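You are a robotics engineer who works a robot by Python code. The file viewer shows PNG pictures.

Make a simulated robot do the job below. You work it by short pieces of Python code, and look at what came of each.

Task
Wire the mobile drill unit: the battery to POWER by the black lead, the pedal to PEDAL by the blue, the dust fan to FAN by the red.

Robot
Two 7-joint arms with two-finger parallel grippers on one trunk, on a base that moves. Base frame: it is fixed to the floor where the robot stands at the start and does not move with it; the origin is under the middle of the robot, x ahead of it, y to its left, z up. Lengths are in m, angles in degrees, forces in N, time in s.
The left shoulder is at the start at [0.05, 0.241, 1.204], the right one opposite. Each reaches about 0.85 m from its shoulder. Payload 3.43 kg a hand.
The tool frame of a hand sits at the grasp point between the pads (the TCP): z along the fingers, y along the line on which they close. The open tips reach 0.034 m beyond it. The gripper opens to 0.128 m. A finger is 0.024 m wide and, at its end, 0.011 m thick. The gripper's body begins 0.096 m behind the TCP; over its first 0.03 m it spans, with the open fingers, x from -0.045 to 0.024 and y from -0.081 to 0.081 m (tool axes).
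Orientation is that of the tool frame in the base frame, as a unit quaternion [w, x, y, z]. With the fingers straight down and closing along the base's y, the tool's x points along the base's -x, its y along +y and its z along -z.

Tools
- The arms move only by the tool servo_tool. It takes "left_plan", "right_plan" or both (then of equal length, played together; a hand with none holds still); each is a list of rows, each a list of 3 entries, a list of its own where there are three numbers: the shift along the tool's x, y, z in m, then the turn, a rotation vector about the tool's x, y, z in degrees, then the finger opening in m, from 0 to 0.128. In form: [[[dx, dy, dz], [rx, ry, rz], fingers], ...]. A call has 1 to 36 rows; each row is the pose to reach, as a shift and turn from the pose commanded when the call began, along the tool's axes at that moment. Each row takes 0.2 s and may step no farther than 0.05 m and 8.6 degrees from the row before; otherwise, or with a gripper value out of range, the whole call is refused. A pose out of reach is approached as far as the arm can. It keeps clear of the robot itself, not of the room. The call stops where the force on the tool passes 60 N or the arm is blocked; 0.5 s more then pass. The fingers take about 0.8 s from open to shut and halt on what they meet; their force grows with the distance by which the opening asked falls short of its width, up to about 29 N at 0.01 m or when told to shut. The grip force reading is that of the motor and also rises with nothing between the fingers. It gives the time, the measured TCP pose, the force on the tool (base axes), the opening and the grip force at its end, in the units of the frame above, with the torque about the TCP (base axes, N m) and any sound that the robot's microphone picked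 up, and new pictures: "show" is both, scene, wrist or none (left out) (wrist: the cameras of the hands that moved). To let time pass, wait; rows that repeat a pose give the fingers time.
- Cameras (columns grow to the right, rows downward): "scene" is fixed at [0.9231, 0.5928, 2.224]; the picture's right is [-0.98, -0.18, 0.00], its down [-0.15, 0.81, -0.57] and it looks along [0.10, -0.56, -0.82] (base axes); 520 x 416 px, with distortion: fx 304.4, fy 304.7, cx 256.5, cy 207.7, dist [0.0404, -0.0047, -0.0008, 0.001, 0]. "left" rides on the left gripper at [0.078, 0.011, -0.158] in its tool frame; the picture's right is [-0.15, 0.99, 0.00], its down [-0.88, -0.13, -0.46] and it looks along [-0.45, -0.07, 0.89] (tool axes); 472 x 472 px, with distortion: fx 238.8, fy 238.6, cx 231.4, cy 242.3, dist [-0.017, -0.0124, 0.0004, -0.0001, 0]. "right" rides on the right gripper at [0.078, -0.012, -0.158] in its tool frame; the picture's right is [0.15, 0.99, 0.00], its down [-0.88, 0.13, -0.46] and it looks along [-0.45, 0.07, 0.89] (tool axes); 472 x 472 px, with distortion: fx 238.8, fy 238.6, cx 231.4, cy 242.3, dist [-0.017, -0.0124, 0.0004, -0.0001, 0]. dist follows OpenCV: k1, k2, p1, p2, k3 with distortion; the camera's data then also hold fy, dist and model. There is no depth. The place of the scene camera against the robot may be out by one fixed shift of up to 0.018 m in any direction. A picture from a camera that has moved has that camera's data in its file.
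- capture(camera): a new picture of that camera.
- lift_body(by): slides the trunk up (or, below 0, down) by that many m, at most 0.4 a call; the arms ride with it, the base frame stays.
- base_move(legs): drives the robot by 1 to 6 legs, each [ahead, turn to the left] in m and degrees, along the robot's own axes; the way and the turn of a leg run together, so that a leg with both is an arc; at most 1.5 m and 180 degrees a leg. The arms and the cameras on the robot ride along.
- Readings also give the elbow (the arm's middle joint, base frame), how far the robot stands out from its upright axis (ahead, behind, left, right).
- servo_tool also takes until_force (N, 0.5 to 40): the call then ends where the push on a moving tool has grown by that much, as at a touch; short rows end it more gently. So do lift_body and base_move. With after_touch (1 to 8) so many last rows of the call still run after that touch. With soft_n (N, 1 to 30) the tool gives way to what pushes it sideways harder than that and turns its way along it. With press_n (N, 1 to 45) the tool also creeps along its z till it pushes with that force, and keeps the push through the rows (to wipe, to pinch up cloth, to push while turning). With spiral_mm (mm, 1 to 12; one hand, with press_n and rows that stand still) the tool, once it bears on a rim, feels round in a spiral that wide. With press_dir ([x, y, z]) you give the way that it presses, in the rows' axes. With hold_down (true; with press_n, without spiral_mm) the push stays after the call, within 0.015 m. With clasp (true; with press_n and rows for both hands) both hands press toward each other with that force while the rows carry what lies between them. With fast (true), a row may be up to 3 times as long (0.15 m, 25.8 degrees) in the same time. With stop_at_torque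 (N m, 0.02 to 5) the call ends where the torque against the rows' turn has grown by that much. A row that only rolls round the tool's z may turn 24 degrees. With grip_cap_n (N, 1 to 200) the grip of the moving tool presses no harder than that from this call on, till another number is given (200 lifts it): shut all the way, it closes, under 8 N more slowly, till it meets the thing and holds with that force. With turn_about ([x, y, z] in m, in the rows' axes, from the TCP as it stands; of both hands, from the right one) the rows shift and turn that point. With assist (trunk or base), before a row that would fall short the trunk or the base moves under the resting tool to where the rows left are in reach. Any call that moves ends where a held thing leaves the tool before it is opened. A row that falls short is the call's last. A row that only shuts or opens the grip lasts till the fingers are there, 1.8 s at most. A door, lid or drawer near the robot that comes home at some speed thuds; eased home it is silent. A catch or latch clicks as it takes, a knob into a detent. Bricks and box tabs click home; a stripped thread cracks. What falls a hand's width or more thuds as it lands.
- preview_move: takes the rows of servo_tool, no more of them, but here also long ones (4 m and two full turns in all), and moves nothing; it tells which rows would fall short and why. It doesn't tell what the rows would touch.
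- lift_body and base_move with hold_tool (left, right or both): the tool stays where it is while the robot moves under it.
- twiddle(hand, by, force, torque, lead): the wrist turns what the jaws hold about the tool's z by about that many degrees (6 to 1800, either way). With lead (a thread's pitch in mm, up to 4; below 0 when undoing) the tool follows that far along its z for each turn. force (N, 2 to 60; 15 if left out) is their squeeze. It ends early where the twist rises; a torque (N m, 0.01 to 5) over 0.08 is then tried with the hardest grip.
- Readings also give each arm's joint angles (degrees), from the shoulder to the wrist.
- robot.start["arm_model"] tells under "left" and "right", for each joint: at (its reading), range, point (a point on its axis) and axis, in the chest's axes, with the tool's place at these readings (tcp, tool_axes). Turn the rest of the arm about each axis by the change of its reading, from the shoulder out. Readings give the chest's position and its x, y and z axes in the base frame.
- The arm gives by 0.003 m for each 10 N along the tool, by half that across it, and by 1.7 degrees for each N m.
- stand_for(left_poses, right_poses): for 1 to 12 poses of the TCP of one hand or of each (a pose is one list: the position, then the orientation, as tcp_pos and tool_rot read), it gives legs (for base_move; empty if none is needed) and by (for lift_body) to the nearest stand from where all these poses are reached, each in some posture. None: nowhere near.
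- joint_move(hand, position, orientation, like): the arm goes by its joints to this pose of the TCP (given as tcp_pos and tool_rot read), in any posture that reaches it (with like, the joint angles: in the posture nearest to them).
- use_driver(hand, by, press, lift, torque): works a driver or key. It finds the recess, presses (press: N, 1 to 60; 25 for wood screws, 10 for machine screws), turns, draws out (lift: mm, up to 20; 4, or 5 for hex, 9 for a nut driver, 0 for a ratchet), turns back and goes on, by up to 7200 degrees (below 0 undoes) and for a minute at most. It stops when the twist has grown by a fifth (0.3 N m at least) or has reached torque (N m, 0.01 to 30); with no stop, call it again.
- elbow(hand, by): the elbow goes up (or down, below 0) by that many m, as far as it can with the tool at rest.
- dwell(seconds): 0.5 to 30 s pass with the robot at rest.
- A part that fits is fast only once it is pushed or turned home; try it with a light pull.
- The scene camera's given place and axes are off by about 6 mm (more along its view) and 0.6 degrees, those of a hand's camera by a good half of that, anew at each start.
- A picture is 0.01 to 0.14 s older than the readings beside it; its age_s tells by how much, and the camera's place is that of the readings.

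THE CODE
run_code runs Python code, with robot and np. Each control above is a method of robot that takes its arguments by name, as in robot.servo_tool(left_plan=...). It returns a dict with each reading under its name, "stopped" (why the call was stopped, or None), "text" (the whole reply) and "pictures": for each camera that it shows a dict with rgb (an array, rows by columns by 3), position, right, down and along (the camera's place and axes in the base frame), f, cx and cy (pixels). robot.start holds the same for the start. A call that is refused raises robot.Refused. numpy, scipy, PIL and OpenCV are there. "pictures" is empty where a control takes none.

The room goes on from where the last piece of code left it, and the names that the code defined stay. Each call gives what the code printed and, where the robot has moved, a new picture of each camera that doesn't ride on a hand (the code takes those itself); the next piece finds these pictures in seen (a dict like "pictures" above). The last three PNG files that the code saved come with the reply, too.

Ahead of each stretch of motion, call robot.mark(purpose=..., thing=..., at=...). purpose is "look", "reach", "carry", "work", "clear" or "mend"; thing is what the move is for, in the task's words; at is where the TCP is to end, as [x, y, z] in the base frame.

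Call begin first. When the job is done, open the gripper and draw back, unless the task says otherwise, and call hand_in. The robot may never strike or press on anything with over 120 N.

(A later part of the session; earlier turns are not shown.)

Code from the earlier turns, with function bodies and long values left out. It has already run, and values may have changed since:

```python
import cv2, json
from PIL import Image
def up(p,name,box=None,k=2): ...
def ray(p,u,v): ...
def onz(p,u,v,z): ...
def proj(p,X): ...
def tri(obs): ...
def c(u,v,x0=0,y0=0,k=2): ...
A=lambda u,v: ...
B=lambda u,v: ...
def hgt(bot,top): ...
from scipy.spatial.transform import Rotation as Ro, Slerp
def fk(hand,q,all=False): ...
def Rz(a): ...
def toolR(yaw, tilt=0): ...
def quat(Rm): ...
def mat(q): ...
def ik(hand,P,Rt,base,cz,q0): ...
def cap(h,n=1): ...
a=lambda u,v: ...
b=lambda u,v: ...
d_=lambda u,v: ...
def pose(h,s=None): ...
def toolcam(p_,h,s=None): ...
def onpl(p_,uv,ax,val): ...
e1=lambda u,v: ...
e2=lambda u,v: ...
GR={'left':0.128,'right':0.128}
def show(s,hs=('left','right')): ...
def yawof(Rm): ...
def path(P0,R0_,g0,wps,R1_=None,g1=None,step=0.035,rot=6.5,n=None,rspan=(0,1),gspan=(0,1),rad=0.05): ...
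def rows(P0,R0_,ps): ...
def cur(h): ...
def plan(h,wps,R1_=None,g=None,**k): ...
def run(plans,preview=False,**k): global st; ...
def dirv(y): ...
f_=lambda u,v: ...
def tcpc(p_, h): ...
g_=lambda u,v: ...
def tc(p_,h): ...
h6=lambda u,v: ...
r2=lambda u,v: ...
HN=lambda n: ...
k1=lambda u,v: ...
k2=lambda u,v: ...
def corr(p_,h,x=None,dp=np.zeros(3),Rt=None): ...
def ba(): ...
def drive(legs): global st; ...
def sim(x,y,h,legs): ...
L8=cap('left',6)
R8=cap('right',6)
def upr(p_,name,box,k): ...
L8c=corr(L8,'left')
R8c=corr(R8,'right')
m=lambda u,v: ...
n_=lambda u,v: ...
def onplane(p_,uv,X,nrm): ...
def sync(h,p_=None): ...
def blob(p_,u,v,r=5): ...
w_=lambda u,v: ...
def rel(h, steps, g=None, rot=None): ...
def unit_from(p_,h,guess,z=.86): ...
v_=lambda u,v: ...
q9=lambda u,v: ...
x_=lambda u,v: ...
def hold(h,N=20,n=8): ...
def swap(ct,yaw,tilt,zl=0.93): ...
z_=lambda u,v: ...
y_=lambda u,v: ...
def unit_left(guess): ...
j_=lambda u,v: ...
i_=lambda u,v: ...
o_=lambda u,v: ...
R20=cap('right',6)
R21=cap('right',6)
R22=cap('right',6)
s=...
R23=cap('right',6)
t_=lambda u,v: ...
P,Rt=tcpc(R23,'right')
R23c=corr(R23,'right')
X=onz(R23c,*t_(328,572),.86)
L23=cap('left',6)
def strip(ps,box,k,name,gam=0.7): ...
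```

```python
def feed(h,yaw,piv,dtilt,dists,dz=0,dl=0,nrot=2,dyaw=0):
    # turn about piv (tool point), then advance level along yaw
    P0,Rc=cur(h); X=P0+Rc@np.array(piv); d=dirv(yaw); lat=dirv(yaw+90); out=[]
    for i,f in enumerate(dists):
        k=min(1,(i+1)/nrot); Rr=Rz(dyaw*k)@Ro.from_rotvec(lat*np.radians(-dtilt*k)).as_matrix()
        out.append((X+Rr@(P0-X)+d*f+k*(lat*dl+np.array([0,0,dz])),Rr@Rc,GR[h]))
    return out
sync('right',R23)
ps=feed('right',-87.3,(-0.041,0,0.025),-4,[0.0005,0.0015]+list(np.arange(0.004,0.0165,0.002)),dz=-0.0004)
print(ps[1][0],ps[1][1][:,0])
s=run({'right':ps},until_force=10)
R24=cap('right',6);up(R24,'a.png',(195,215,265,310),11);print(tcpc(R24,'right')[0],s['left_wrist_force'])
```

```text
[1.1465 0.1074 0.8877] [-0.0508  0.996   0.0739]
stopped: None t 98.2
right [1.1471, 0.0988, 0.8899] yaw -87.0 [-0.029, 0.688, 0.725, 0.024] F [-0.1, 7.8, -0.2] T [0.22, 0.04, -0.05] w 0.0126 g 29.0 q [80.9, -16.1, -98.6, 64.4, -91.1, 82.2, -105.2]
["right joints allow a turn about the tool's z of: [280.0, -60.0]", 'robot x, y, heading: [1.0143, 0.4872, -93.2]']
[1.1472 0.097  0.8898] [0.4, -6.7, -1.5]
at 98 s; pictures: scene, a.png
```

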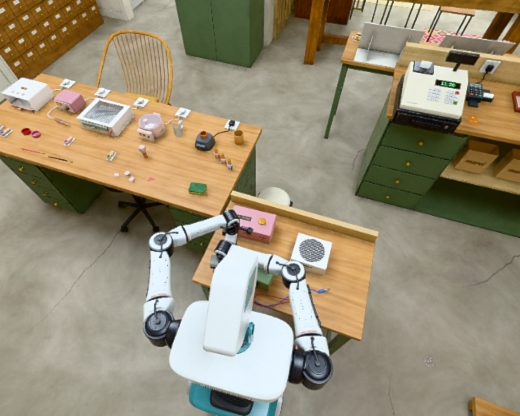

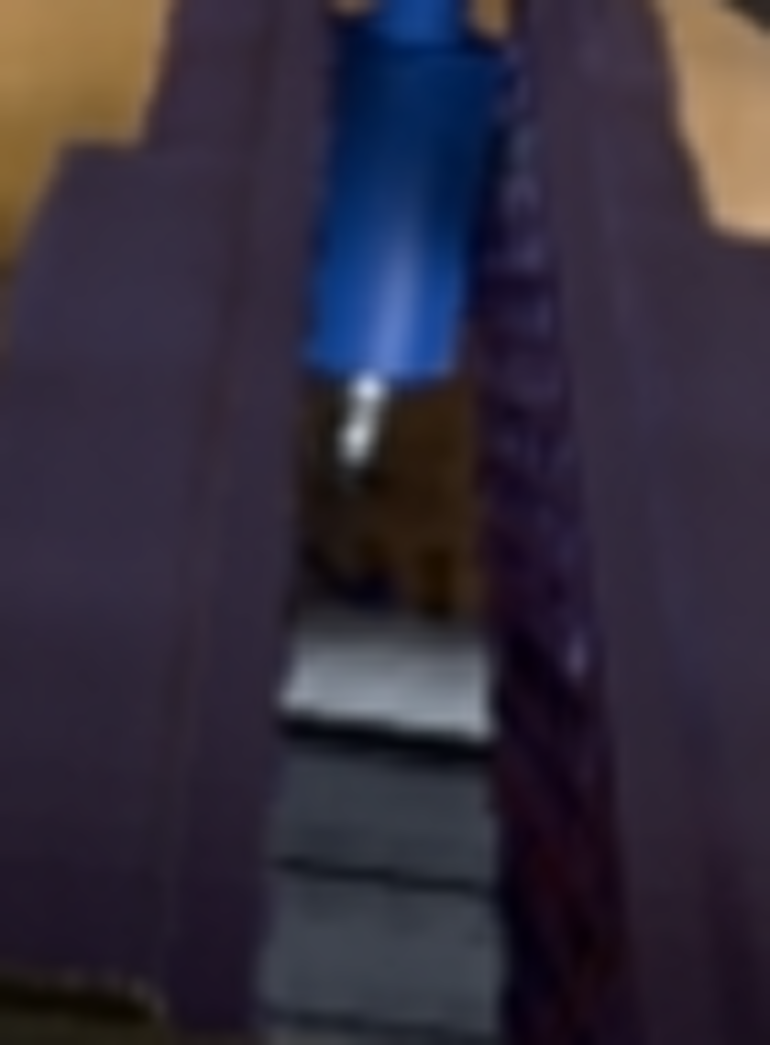

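```python
sync('right',R24)
ps=feed('right',-87.3,(0,0,0),0,list(np.arange(0.002,0.0185,0.002)))
run({'right':ps},preview=True)
run({'right':feed('right',-87.3,(0,0,0),0,list(np.arange(0.004,0.05,0.004)))},preview=True)
```

```text
9 every row is in reach
12 right hand would fall short: row 6, 7, 8, 9, 10, 11, 12 (row 6: the arm would meet the robot's body; short by 0.003 m and 0.0 degrees; no clear posture reaches the last pose from here; it does with the base 0.1 m ahead and 0.0 to the left; it does with the tool turned by [1.0, -15.0, -1.0] degrees about the base axes; with assist the robot looks for a place from which the rows are in reach)
at 98 s; pictures: scene
```

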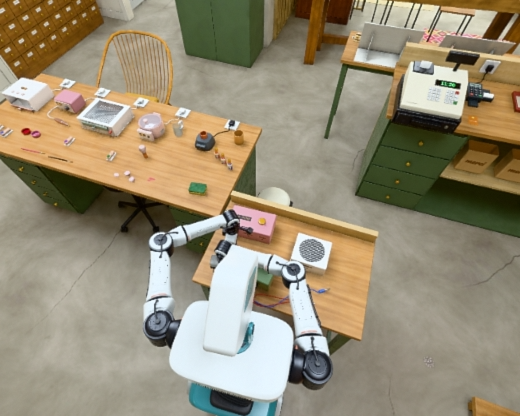

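```python
s=run({'right':ps},until_force=13)
R25=cap('right',6);up(R25,'a.png',(195,215,265,310),11);print(tcpc(R25,'right')[0],s['left_wrist_force'],s['left_tcp_pos'])
L24=cap('left',4);up(L24,'l.png')
```

```text
stopped: None t 100.3
right [1.1489, 0.0837, 0.8902] yaw -86.9 [-0.032, 0.687, 0.725, 0.032] F [-1.0, 12.7, -1.4] T [0.43, -0.04, -0.01] w 0.0126 g 29.2 q [80.7, -17.3, -98.0, 59.2, -90.1, 82.7, -109.3]
["right joints allow a turn about the tool's z of: [280.0, -60.0]", 'robot x, y, heading: [1.0143, 0.4872, -93.2]', 'heard: snap']
[1.1486 0.0829 0.8891] [0.7, -11.9, -2.8] [1.1544, -0.0636, 0.9004]
at 100 s; pictures: scene, a.png, l.png
```

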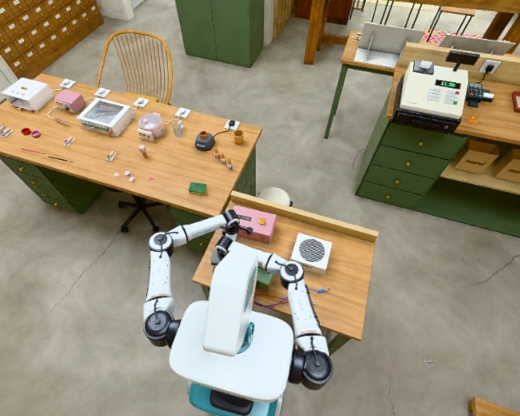

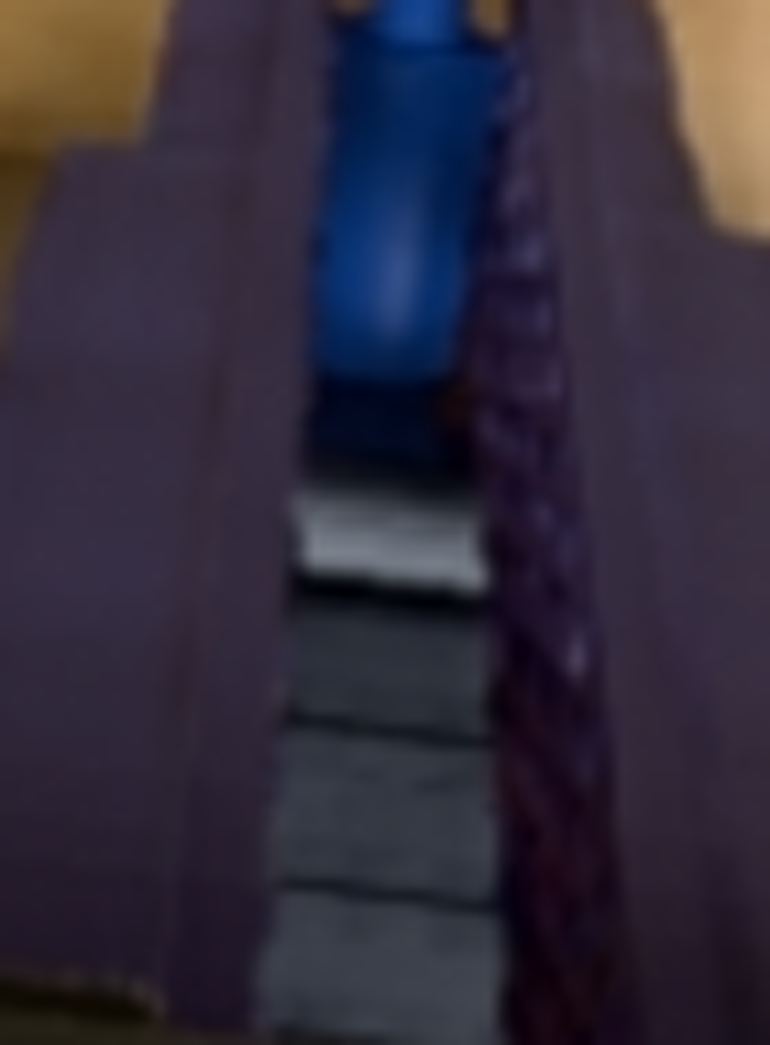

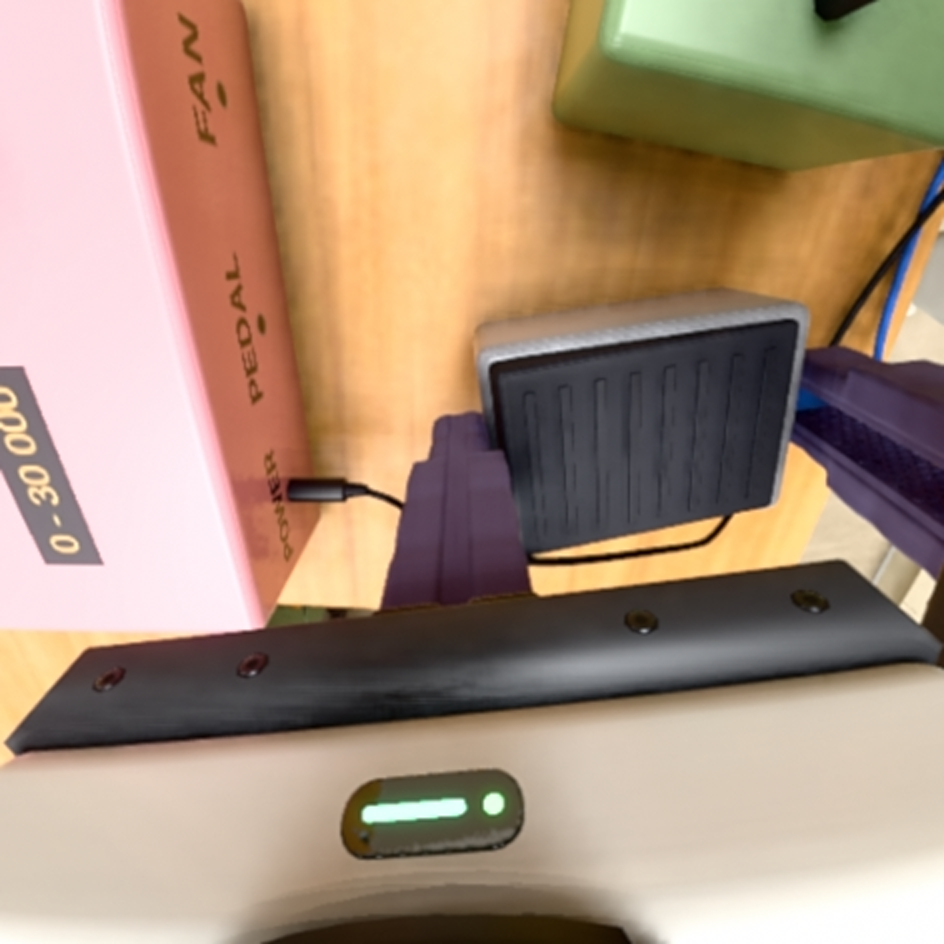

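```python
robot.mark(purpose='clear',thing='blue plug at the pedal',at=[1.147,0.10,0.98])
sync('right',R25)
ps=feed('right',-87.3,(0,0,0),0,[-0.003,-0.007,-0.0105]); ps.append((ps[-1][0],ps[-1][1],0.028))
s=run({'right':ps})
R26=cap('right',6);up(R26,'r.png');print(tcpc(R26,'right')[0],s['left_wrist_force'],s['left_tcp_pos'])
Sx=cap('scene',6);up(Sx,'s.png',(260,230,380,345),8)
```

```text
stopped: None t 101.5
right [1.1469, 0.0856, 0.8893] yaw -87.2 [-0.026, 0.689, 0.724, 0.024] F [0.0, 0.3, 0.7] T [-0.01, -0.02, -0.01] w 0.0277 g 0.0 q [81.0, -16.6, -98.4, 61.7, -91.1, 82.1, -107.3]
["right joints allow a turn about the tool's z of: [280.0, -60.0]", 'robot x, y, heading: [1.0143, 0.4872, -93.2]']
[1.1476 0.0845 0.8903] [0.5, -1.5, 0.0] [1.1523, -0.0584, 0.8995]
at 102 s; pictures: scene, r.png, s.png
```

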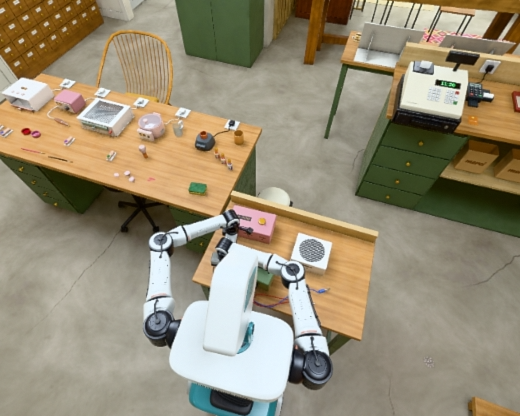

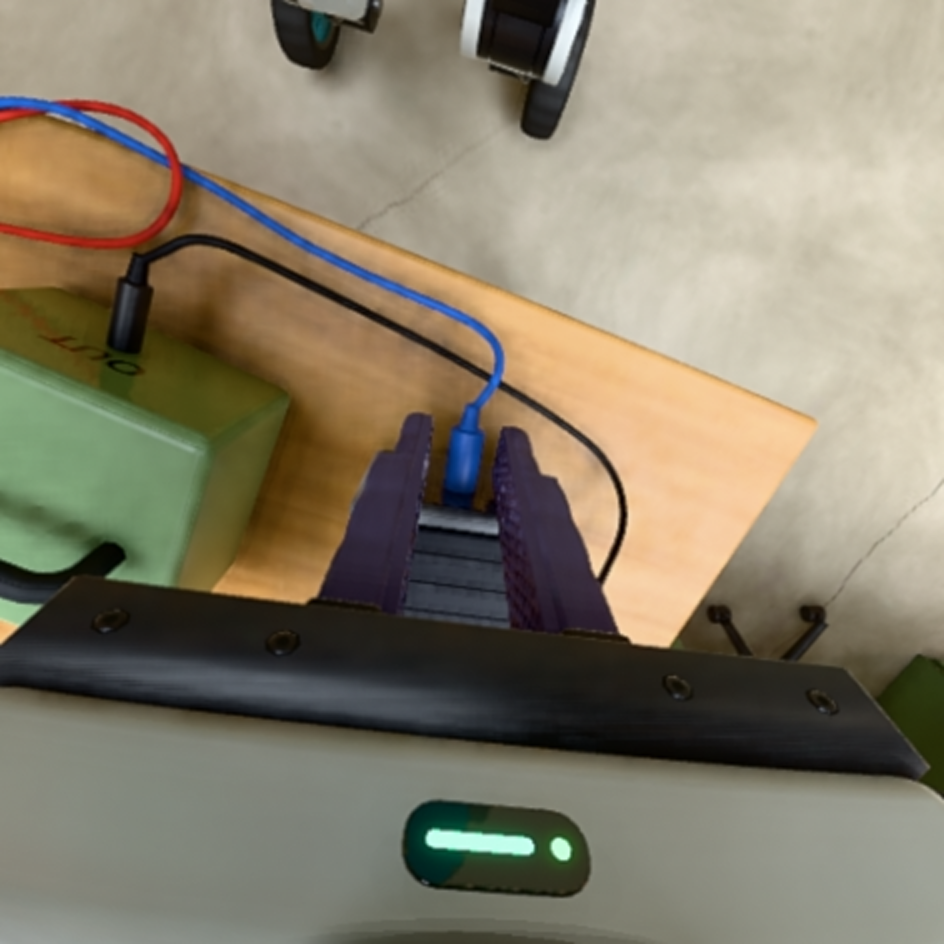

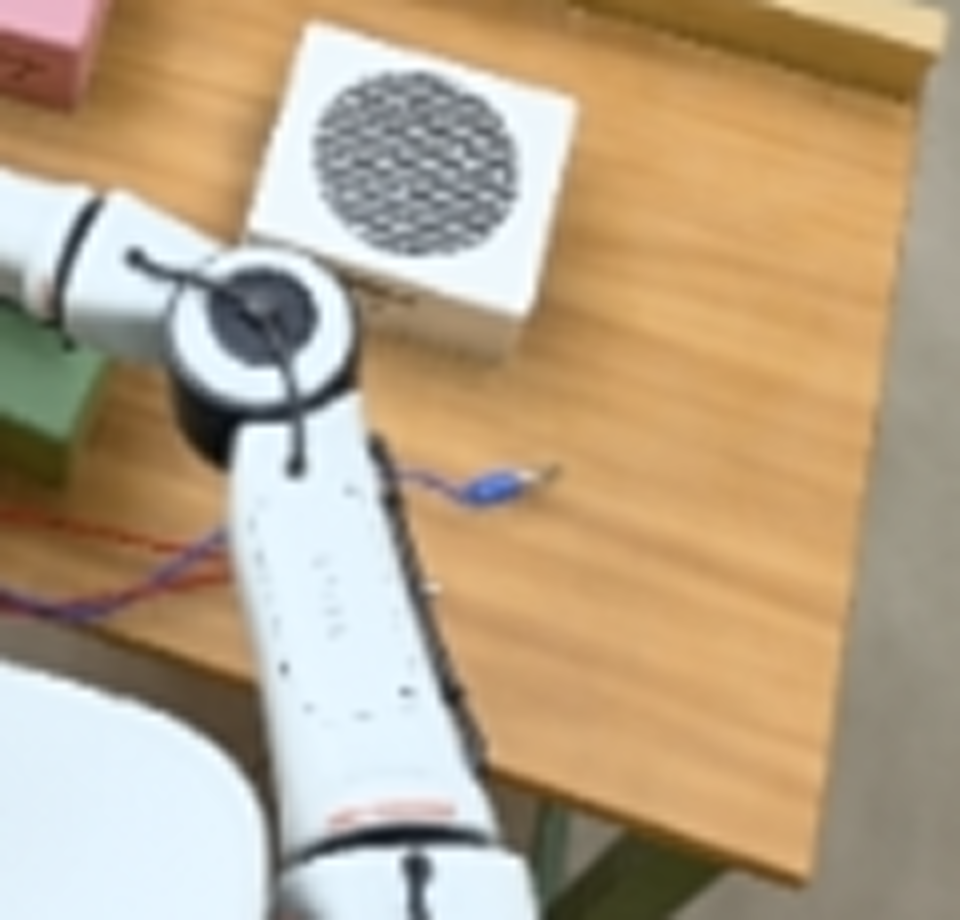

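```python
off=np.array([-0.008,0.009,0])
print(onz(Sx,*c(497,488,260,230,8),.827)+off,onz(Sx,*c(558,468,260,230,8),.827)+off,onz(Sx,*c(432,588,260,230,8),.827)+off)
robot.mark(purpose='reach',thing='blue lead, second plug',at=[0.70,0.06,0.855])
sync('right',R26);sync('left')
P0,_=cur('right')
pr=plan('right',[P0+[0,0.009,0.10],[0.80,0.085,1.03]],toolR(-135),0.028,rspan=(.2,1),step=0.038,rad=0.05)
P0,_=cur('left')
pl=plan('left',[P0+[0,-0.006,0.01],P0+[0,-0.012,0.10]],step=0.025)
run({'left':pl,'right':pr},preview=True)
s=run({'left':pl,'right':pr})
R27=cap('right',6);up(R27,'r.png');L25=cap('left',4);up(L25,'l.png')
```

```text
[0.7046 0.065  0.827 ] [0.6703 0.0464 0.827 ] [0.7375 0.1302 0.827 ]
14 every row is in reach
stopped: None t 105.0
left [1.1537, -0.0713, 0.9981] yaw 2.7 [0.001, -0.024, 1.0, 0.003] F [1.0, 0.4, 0.0] T [0.01, -0.01, 0.02] w 0.0 g 20.7 q [92.3, 28.0, -90.8, 74.5, -88.0, 91.1, -37.7]
right [0.7982, 0.0874, 1.0296] yaw -135.0 [0.001, 0.924, 0.383, 0.001] F [0.8, -0.1, 0.2] T [-0.02, 0.02, -0.01] w 0.0277 g 0.0 q [97.3, 48.7, -89.9, 113.5, -83.3, 93.1, -73.1]
["left joints allow a turn about the tool's z of: [130.0, -210.0]", "right joints allow a turn about the tool's z of: [240.0, -100.0]", 'robot x, y, heading: [1.0143, 0.4872, -93.2]']
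at 105 s; pictures: scene, r.png, l.png
```

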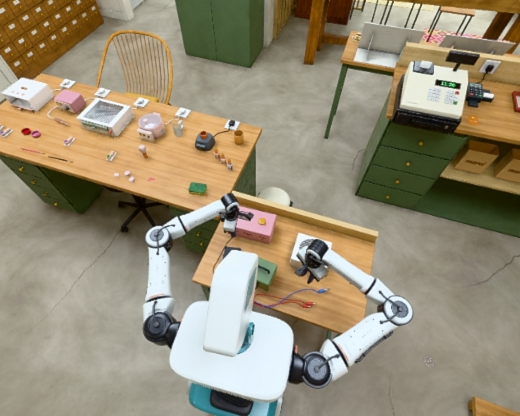

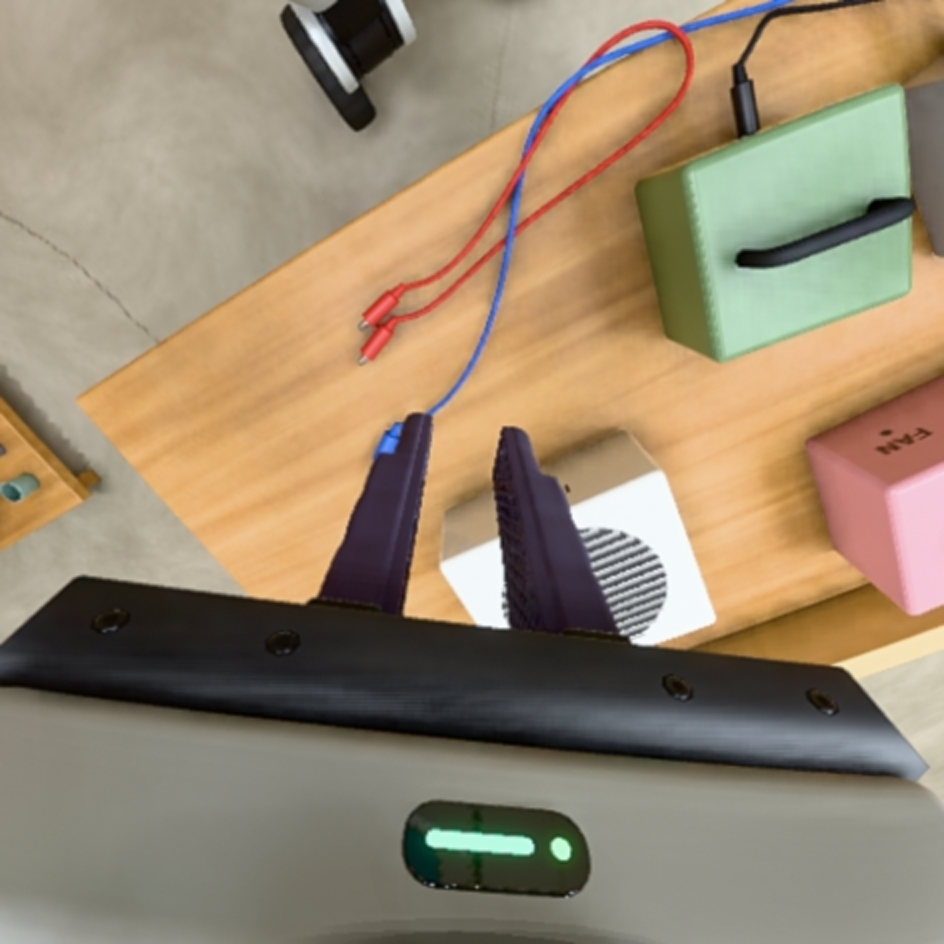

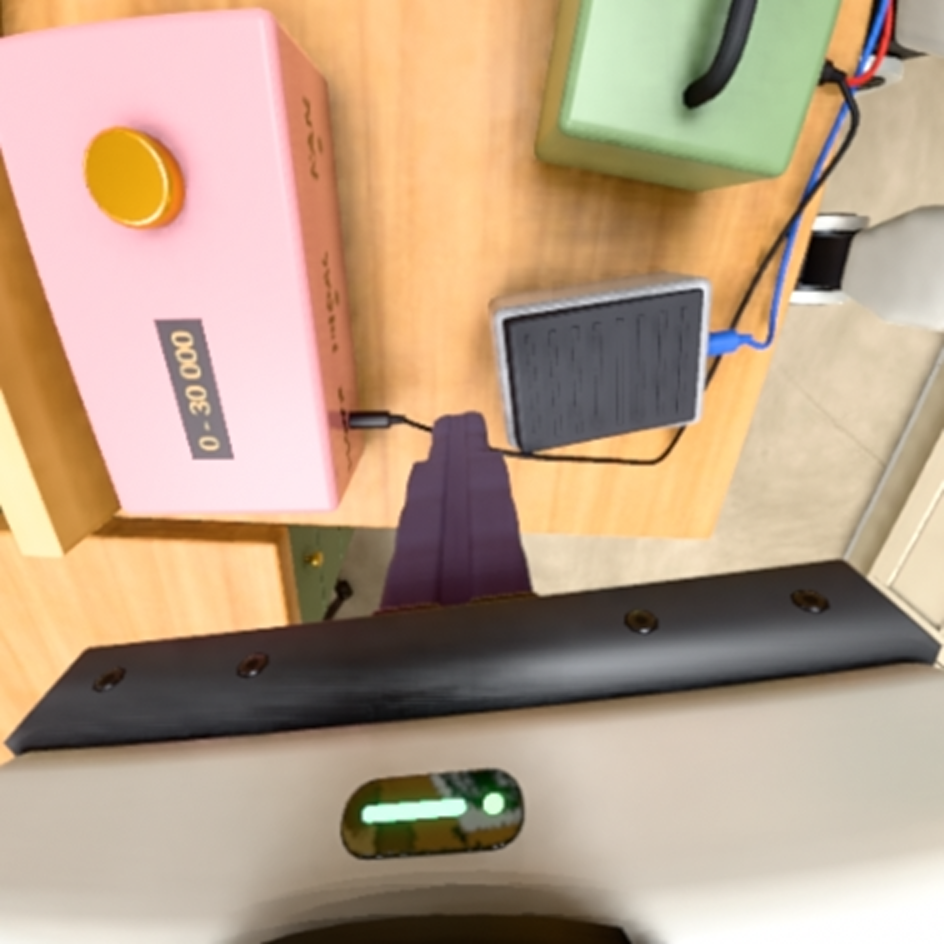

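```python
R27=cap('right',10)
up(R27,'a.png',(235,0,365,140),8);up(R27,'r.png',(165,120,265,245),8);up(R26,'l.png',(0,30,130,140),8)
```

```text
at 105 s; pictures: a.png, r.png, l.png
```

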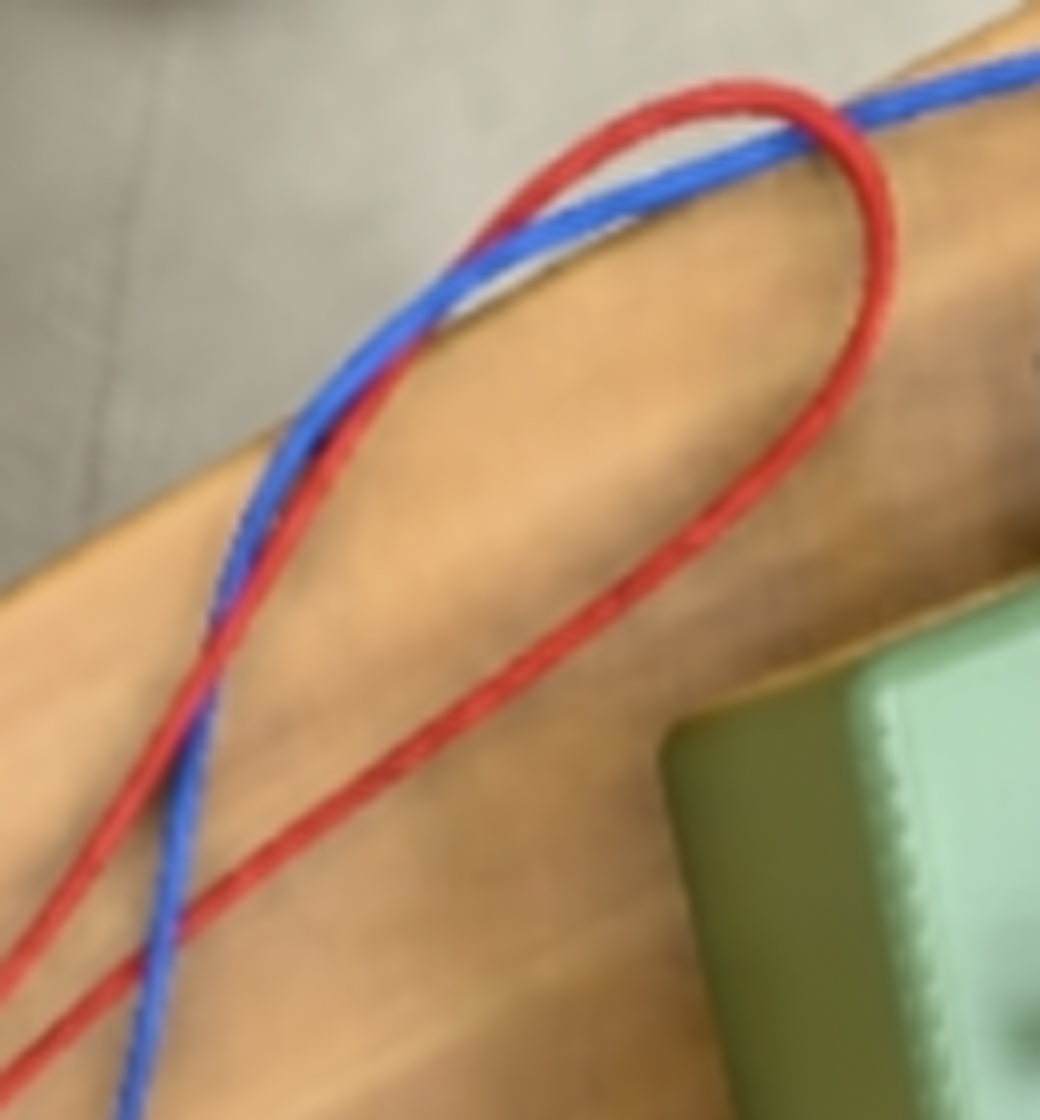

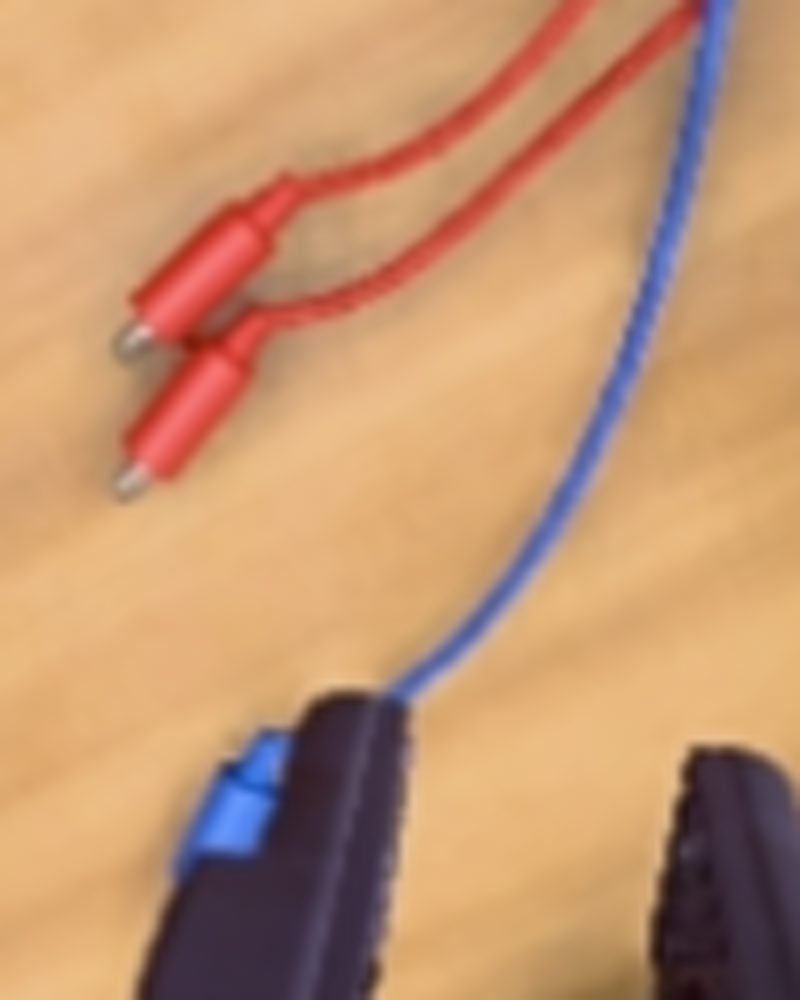

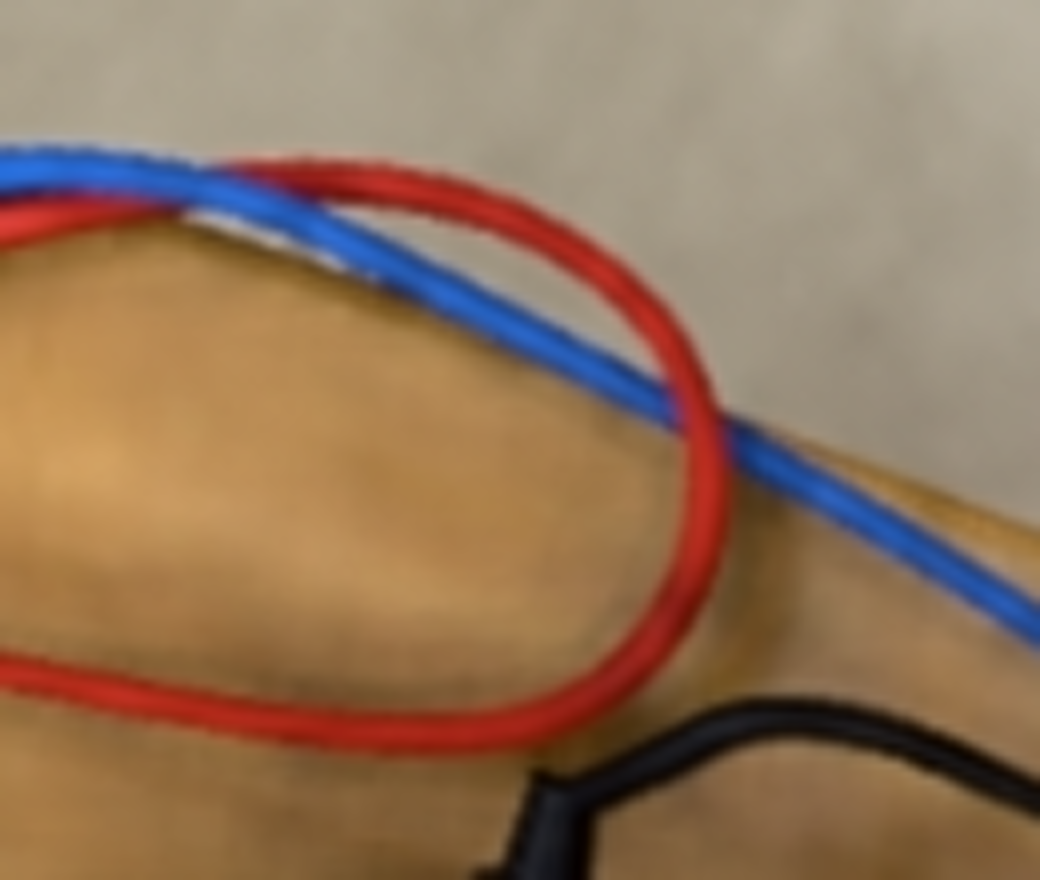

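```python
R27c=corr(R27,'right');aa=lambda u,v:c(u,v,235,0,8);bb=lambda u,v:c(u,v,165,120,8)
red=[bb(292,188),bb(400,160),bb(500,90),aa(0,990),aa(100,850),aa(210,665),aa(330,465),aa(470,270),aa(600,140),aa(740,95),aa(830,125),aa(885,240),aa(850,370),aa(720,520),aa(450,725),aa(165,945),aa(0,1085),bb(500,175),bb(380,290),bb(262,320)]
RP=np.array([onz(R27c,*q,.826) for q in red]);print(RP[:,:2].round(3).tolist());print(np.cumsum(np.linalg.norm(np.diff(RP,axis=0),axis=1)).round(3))
blue=[bb(275,745),bb(400,695),bb(540,540),bb(650,300),aa(130,1100),aa(165,945),aa(210,665),aa(290,450),aa(470,275),aa(825,128),aa(1035,68)]
BP=np.array([onz(R27c,*q,.826) for q in blue]);print(BP[:,:2].round(3).tolist());print(np.cumsum(np.linalg.norm(np.diff(BP,axis=0),axis=1)).round(3))
R26c=corr(R26,'right')
B2=np.array([onz(R26c,*c(*q),z) for q,z in[((180,168),.824),((290,235),.826),((400,288),.835),((475,322),.85),((498,365),.857),((475,408),.86)]]);print(B2,np.linalg.norm(np.diff(B2,axis=0),axis=1).sum())
for n,q in dict(r2=[(125,350),(157,318),(250,222),(290,185)],r1=[(122,495),(150,460),(222,358),(258,318)]).items():
    X=np.array([onz(R27c,*bb(*w),.8255) for w in q]);print(n,X[:,:2].tolist(),np.degrees(np.arctan2(*(X[1]-X[2])[1::-1])))
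print('fan socket',tri([(R8c,*blob(R8,*c(386,438),2)),(L8c,*blob(L8,*c(158,473),2))]),onz(R8c,*blob(R8,*c(386,438),2),.86),onz(L8c,*blob(L8,*c(158,473),2),.86))
```

```text
[[0.793, 0.152], [0.811, 0.145], [0.832, 0.143], [0.846, 0.145], [0.871, 0.152], [0.9, 0.163], [0.93, 0.174], [0.96, 0.183], [0.984, 0.186], [1.003, 0.179], [1.012, 0.168], [1.013, 0.151], [1.001, 0.139], [0.975, 0.133], [0.927, 0.134], [0.872, 0.134], [0.837, 0.133], [0.824, 0.133], [0.795, 0.13], [0.775, 0.138]]
[0.02  0.04  0.054 0.081 0.112 0.143 0.174 0.198 0.219 0.233 0.251 0.267
 0.293 0.342 0.397 0.432 0.445 0.474 0.496]
[[0.725, 0.075], [0.751, 0.068], [0.792, 0.077], [0.833, 0.1], [0.854, 0.118], [0.872, 0.134], [0.9, 0.163], [0.926, 0.18], [0.959, 0.182], [1.012, 0.168], [1.041, 0.157]]
[0.027 0.068 0.116 0.143 0.167 0.208 0.238 0.272 0.326 0.358]
[[1.0124 0.1702 0.824 ]
 [1.0595 0.1536 0.826 ]
 [1.1091 0.1424 0.835 ]
 [1.142  0.1364 0.85  ]
 [1.1541 0.1228 0.857 ]
 [1.1486 0.1046 0.86  ]] 0.1770607966973321
r2 [[0.7514578918646542, 0.14921199918205155], [0.759814527846119, 0.14995693126453782], [0.7837609702331114, 0.1524626372967151], [0.7933132747848877, 0.15297666266747068]] -174.02642699186342
r1 [[0.7334999069326313, 0.12988684688040705], [0.7420309659144909, 0.1316505800675457], [0.7647201970565338, 0.13768228220515666], [0.7744637117472533, 0.13914884678831754]] -165.11281913390232
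fan socket (array([ 0.7874, -0.0184,  0.8631]), [0.0011, 0.0011]) [ 0.7872 -0.0184  0.86  ] [ 0.7845 -0.0206  0.86  ]
at 105 s; pictures: none, as the robot has not moved
```

```python
robot.mark(purpose='mend',thing='red lead, wound round the blue',at=[0.739,0.131,0.855])
sync('right',R27)
Pg=np.array([0.742,0.1317,0])+0.003*dirv(-165)
pr=plan('right',[[Pg[0],Pg[1],0.96],[Pg[0],Pg[1],0.895]],toolR(-165),0.020,rspan=(0,.8),gspan=(0,.6),step=0.03)
run({'right':pr},preview=True)
s=run({'right':pr})
R28=cap('right',6);up(R28,'r.png');up(R28,'a.png',(180,120,290,250),8);print(tcpc(R28,'right')[0])
```

```text
7 every row is in reach
stopped: None t 106.8
right [0.7373, 0.1351, 0.8962] yaw -164.9 [0.001, 0.991, 0.131, 0.0] F [0.4, 0.0, 0.0] T [0.02, 0.07, -0.02] w 0.0206 g 0.1 q [82.8, 61.9, -99.7, 121.5, -101.6, 78.2, -47.2]
["right joints allow a turn about the tool's z of: [220.0, -120.0]", 'robot x, y, heading: [1.0144, 0.4872, -93.2]']
[0.7377 0.1319 0.8961]
at 107 s; pictures: scene, r.png, a.png
```

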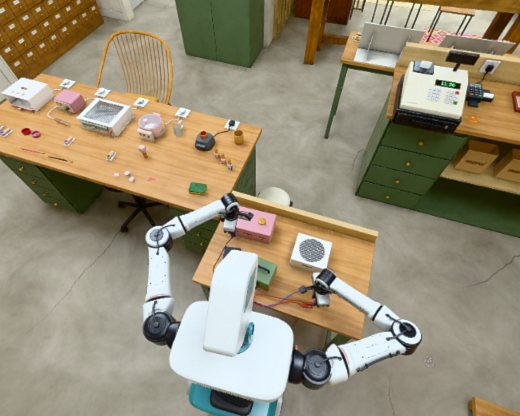

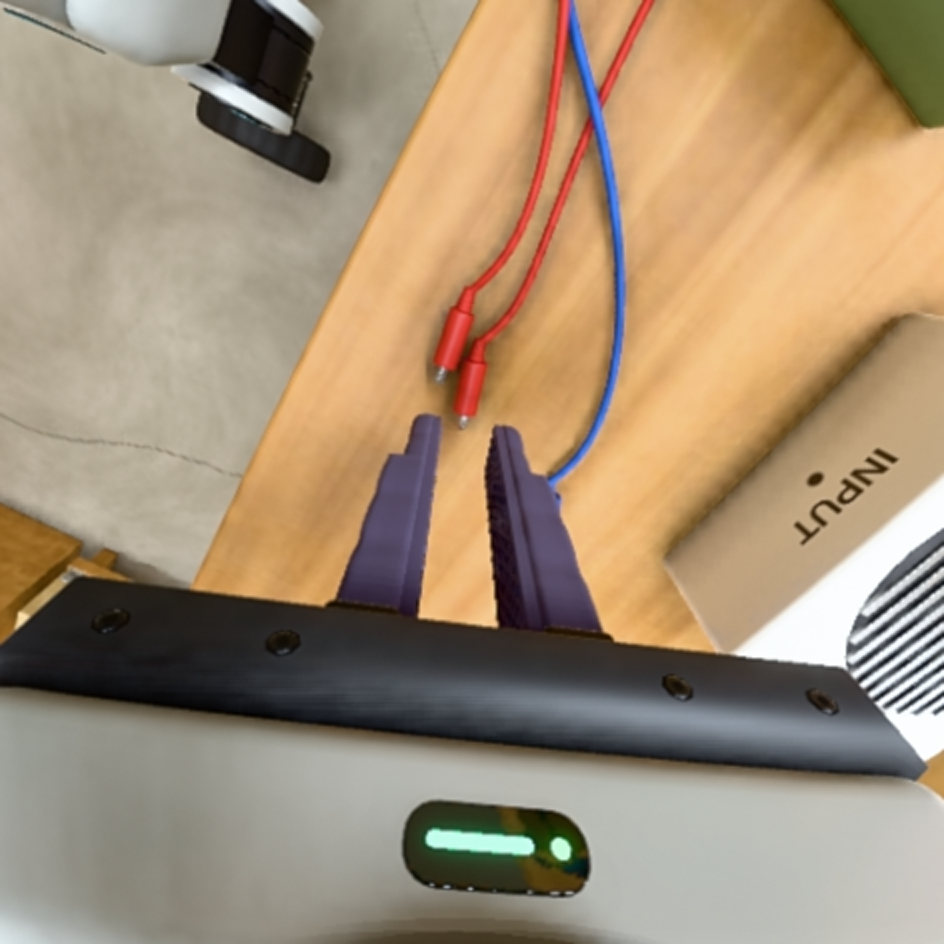

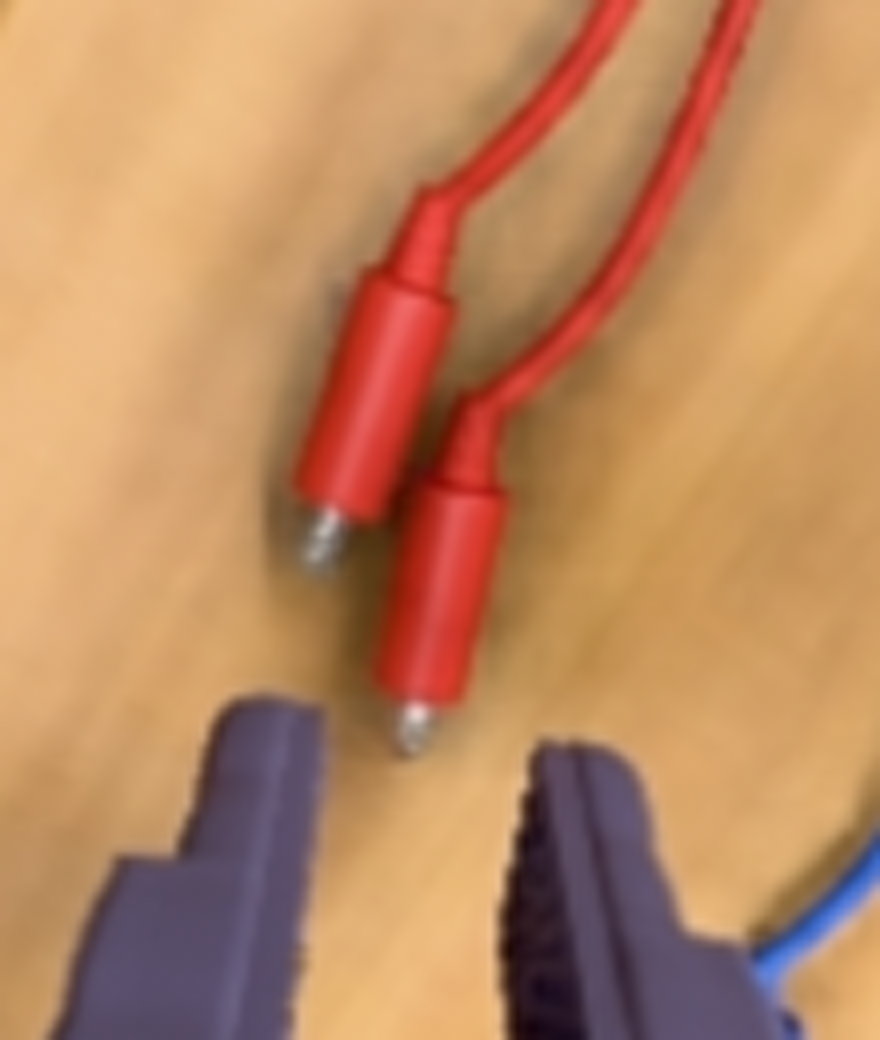

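```python
R28c=corr(R28,'right');cc=lambda u,v:c(u,v,180,120,8)
t1,s1,e1_=[onz(R28c,*cc(*q),.8255) for q in[(410,755),(418,688),(459,483)]]
t2,s2,e2_=[onz(R28c,*cc(*q),.8255) for q in[(316,572),(336,500),(408,283)]]
y1=np.degrees(np.arctan2(*(t1-e1_)[1::-1]));y2=np.degrees(np.arctan2(*(t2-e2_)[1::-1]))
print(t1,s1,y1,t2,s2,y2,(s1-t2)@dirv(y1))
SF=onz(R28c,*blob(R28,*c(816,479),5),.86);print('fan',SF,[onz(R28c,*c(*q),.823) for q in[(668,555),(905,317)]])
Pg=s1+0.004*dirv(y1)
sync('right',R28)
s=run({'right':plan('right',[[Pg[0],Pg[1],0.875],[Pg[0],Pg[1],0.8555]],toolR(y1),step=0.012,rspan=(0,.5))})
R29=cap('right',4);up(R29,'a.png',(190,150,280,260),9);print(tcpc(R29,'right')[0])
```

```text
[0.7319 0.1302 0.8255] [0.7403 0.1328 0.8255] -165.85360866438995 [0.7486 0.1498 0.8255] [0.7575 0.151  0.8255] -174.7466101884151 0.012177086083666744
fan [ 0.7865 -0.0194  0.86  ] [array([ 0.7085, -0.0106,  0.823 ]), array([ 0.8656, -0.0356,  0.823 ])]
stopped: None t 108.0
right [0.7398, 0.1304, 0.8546] yaw -165.6 [0.001, 0.992, 0.125, -0.001] F [-0.4, 0.2, 0.1] T [0.04, 0.02, 0.0] w 0.0206 g 0.1 q [77.8, 59.9, -101.7, 118.0, -106.6, 73.6, -46.2]
["right joints allow a turn about the tool's z of: [220.0, -130.0]", 'robot x, y, heading: [1.0143, 0.4872, -93.2]']
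[0.7384 0.1292 0.8549]
at 108 s; pictures: scene, a.png
```

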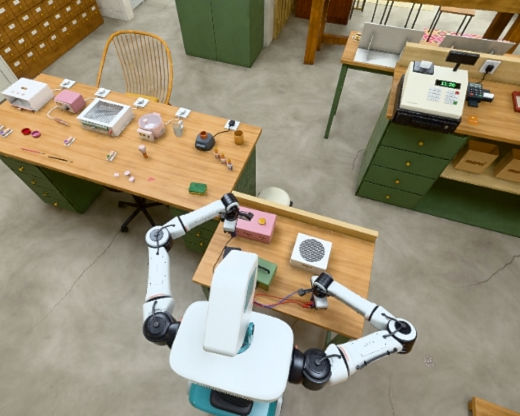

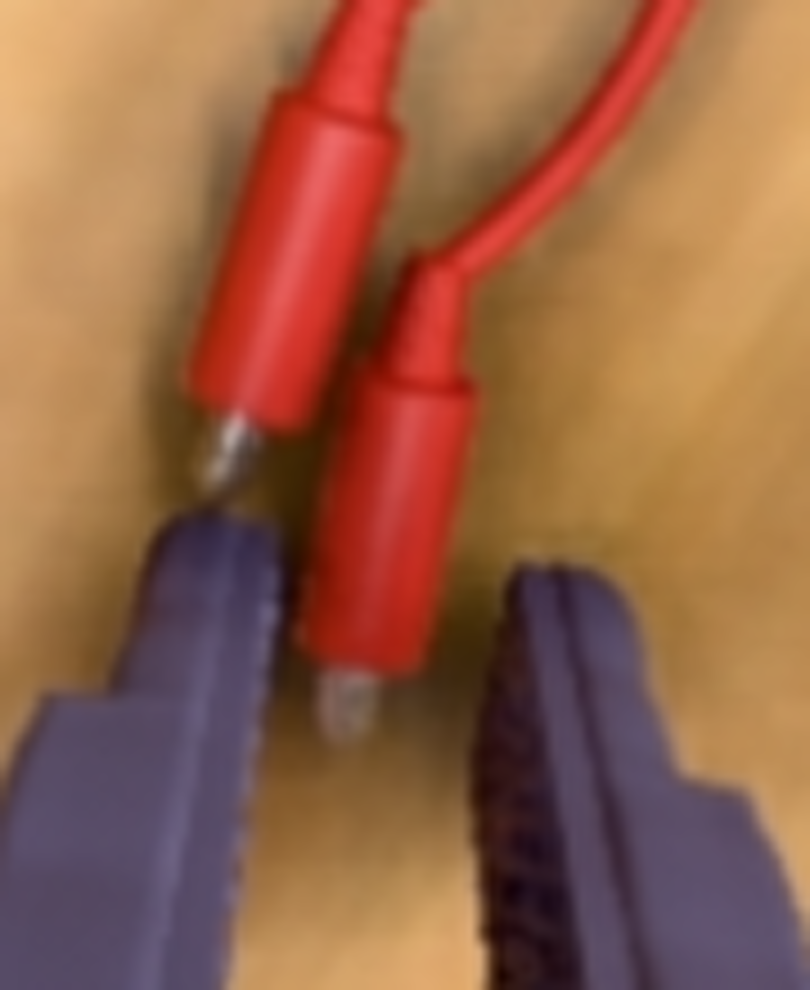

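```python
sync('right',R29);P0,Rc=cur('right')
robot.mark(purpose='mend',thing='red lead, rear plug aside',at=[0.708,0.108,0.855])
P1=P0+[-0.030,-0.021,0.0005]
ps=[(P0,Rc,0.0)]+path(P0,Rc,0.0,[P0+[-0.012,-0.008,0.004],P1],n=4)+[(P1,Rc,0.022)]
s=run({'right':ps})
R30=cap('right',4);R30c=corr(R30,'right');up(R30,'r.png');sync('right',R30)
print((proj(R30c,[s2,e2_])+.5)*2)
```

```text
stopped: None t 110.2
right [0.7074, 0.1102, 0.8544] yaw -166.2 [0.0, 0.993, 0.12, 0.0] F [-0.3, 0.7, 0.0] T [-0.01, 0.0, 0.03] w 0.0217 g 0.0 q [78.1, 62.0, -100.8, 112.4, -103.8, 72.7, -53.8]
["right joints allow a turn about the tool's z of: [230.0, -120.0]", 'robot x, y, heading: [1.0143, 0.4872, -93.2]']
[[411.515  288.4948]
 [431.5705 210.7943]]
at 110 s; pictures: scene, r.png
```

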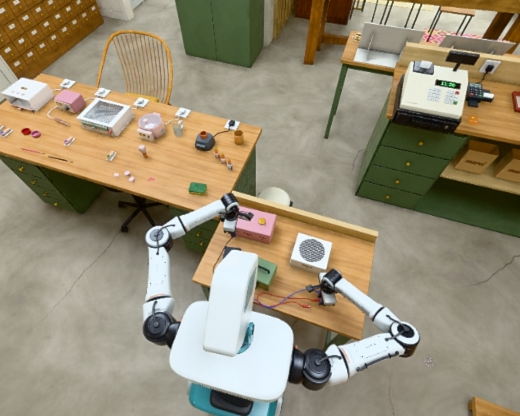

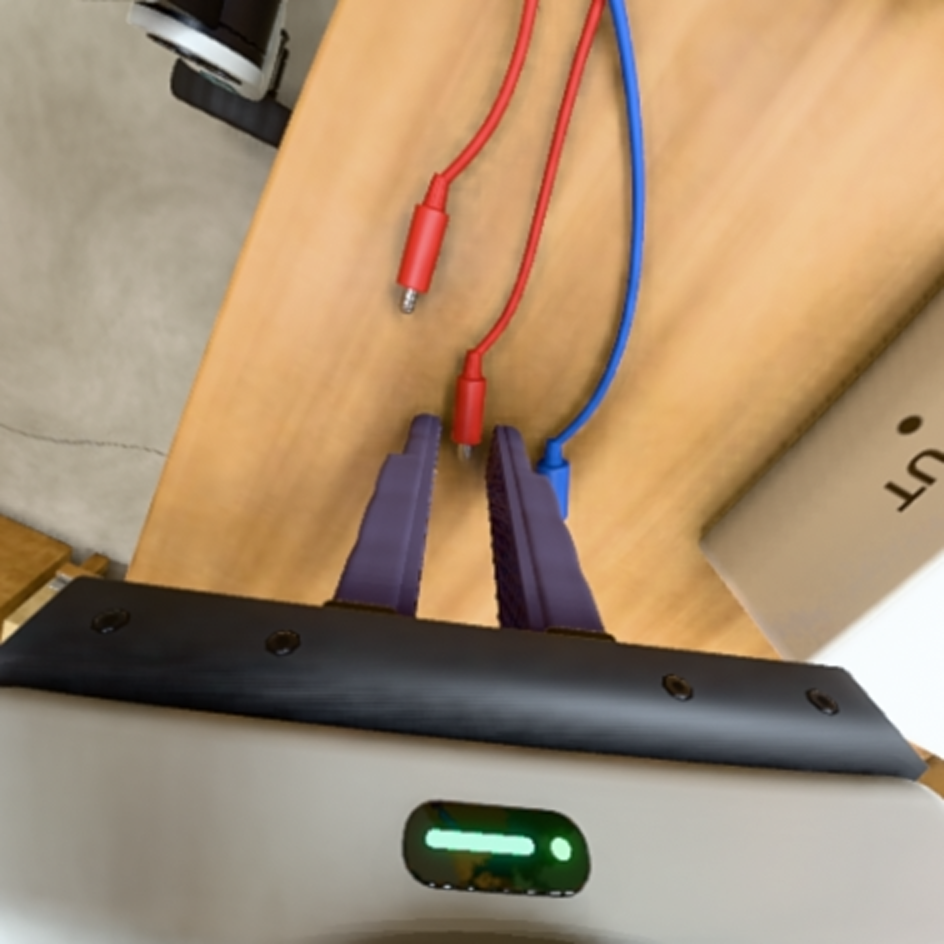

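```python
t2,s2,e2_=[onz(R30c,*c(*q),.8255) for q in[(407,313),(413,287),(432,211)]];y2=np.degrees(np.arctan2(*(t2-e2_)[1::-1]));print(s2,y2)
Pg=s2-0.0135*dirv(y2);P0,Rc=cur('right')
robot.mark(purpose='mend',thing='red lead, front plug',at=[Pg[0],Pg[1],0.855])
s=run({'right':plan('right',[P0+[0,0,0.032],[Pg[0],Pg[1],0.886],[Pg[0],Pg[1],0.8555]],toolR(y2),0.021,step=0.018,rspan=(.2,.7),rad=0.018)})
R31=cap('right',4);up(R31,'a.png',(190,150,280,260),9);print(tcpc(R31,'right')[0])
```

```text
[0.7581 0.1504 0.8255] -174.66102027604214
stopped: None t 112.4
right [0.7725, 0.1507, 0.8559] yaw -174.5 [-0.001, 0.999, 0.048, -0.002] F [-0.3, 0.4, 0.4] T [0.0, 0.0, 0.01] w 0.0217 g 0.0 q [76.1, 56.3, -101.3, 122.2, -109.3, 75.5, -29.3]
["right joints allow a turn about the tool's z of: [200.0, -140.0]", 'robot x, y, heading: [1.0143, 0.4872, -93.2]']
[0.7725 0.1499 0.8577]
at 112 s; pictures: scene, a.png
```

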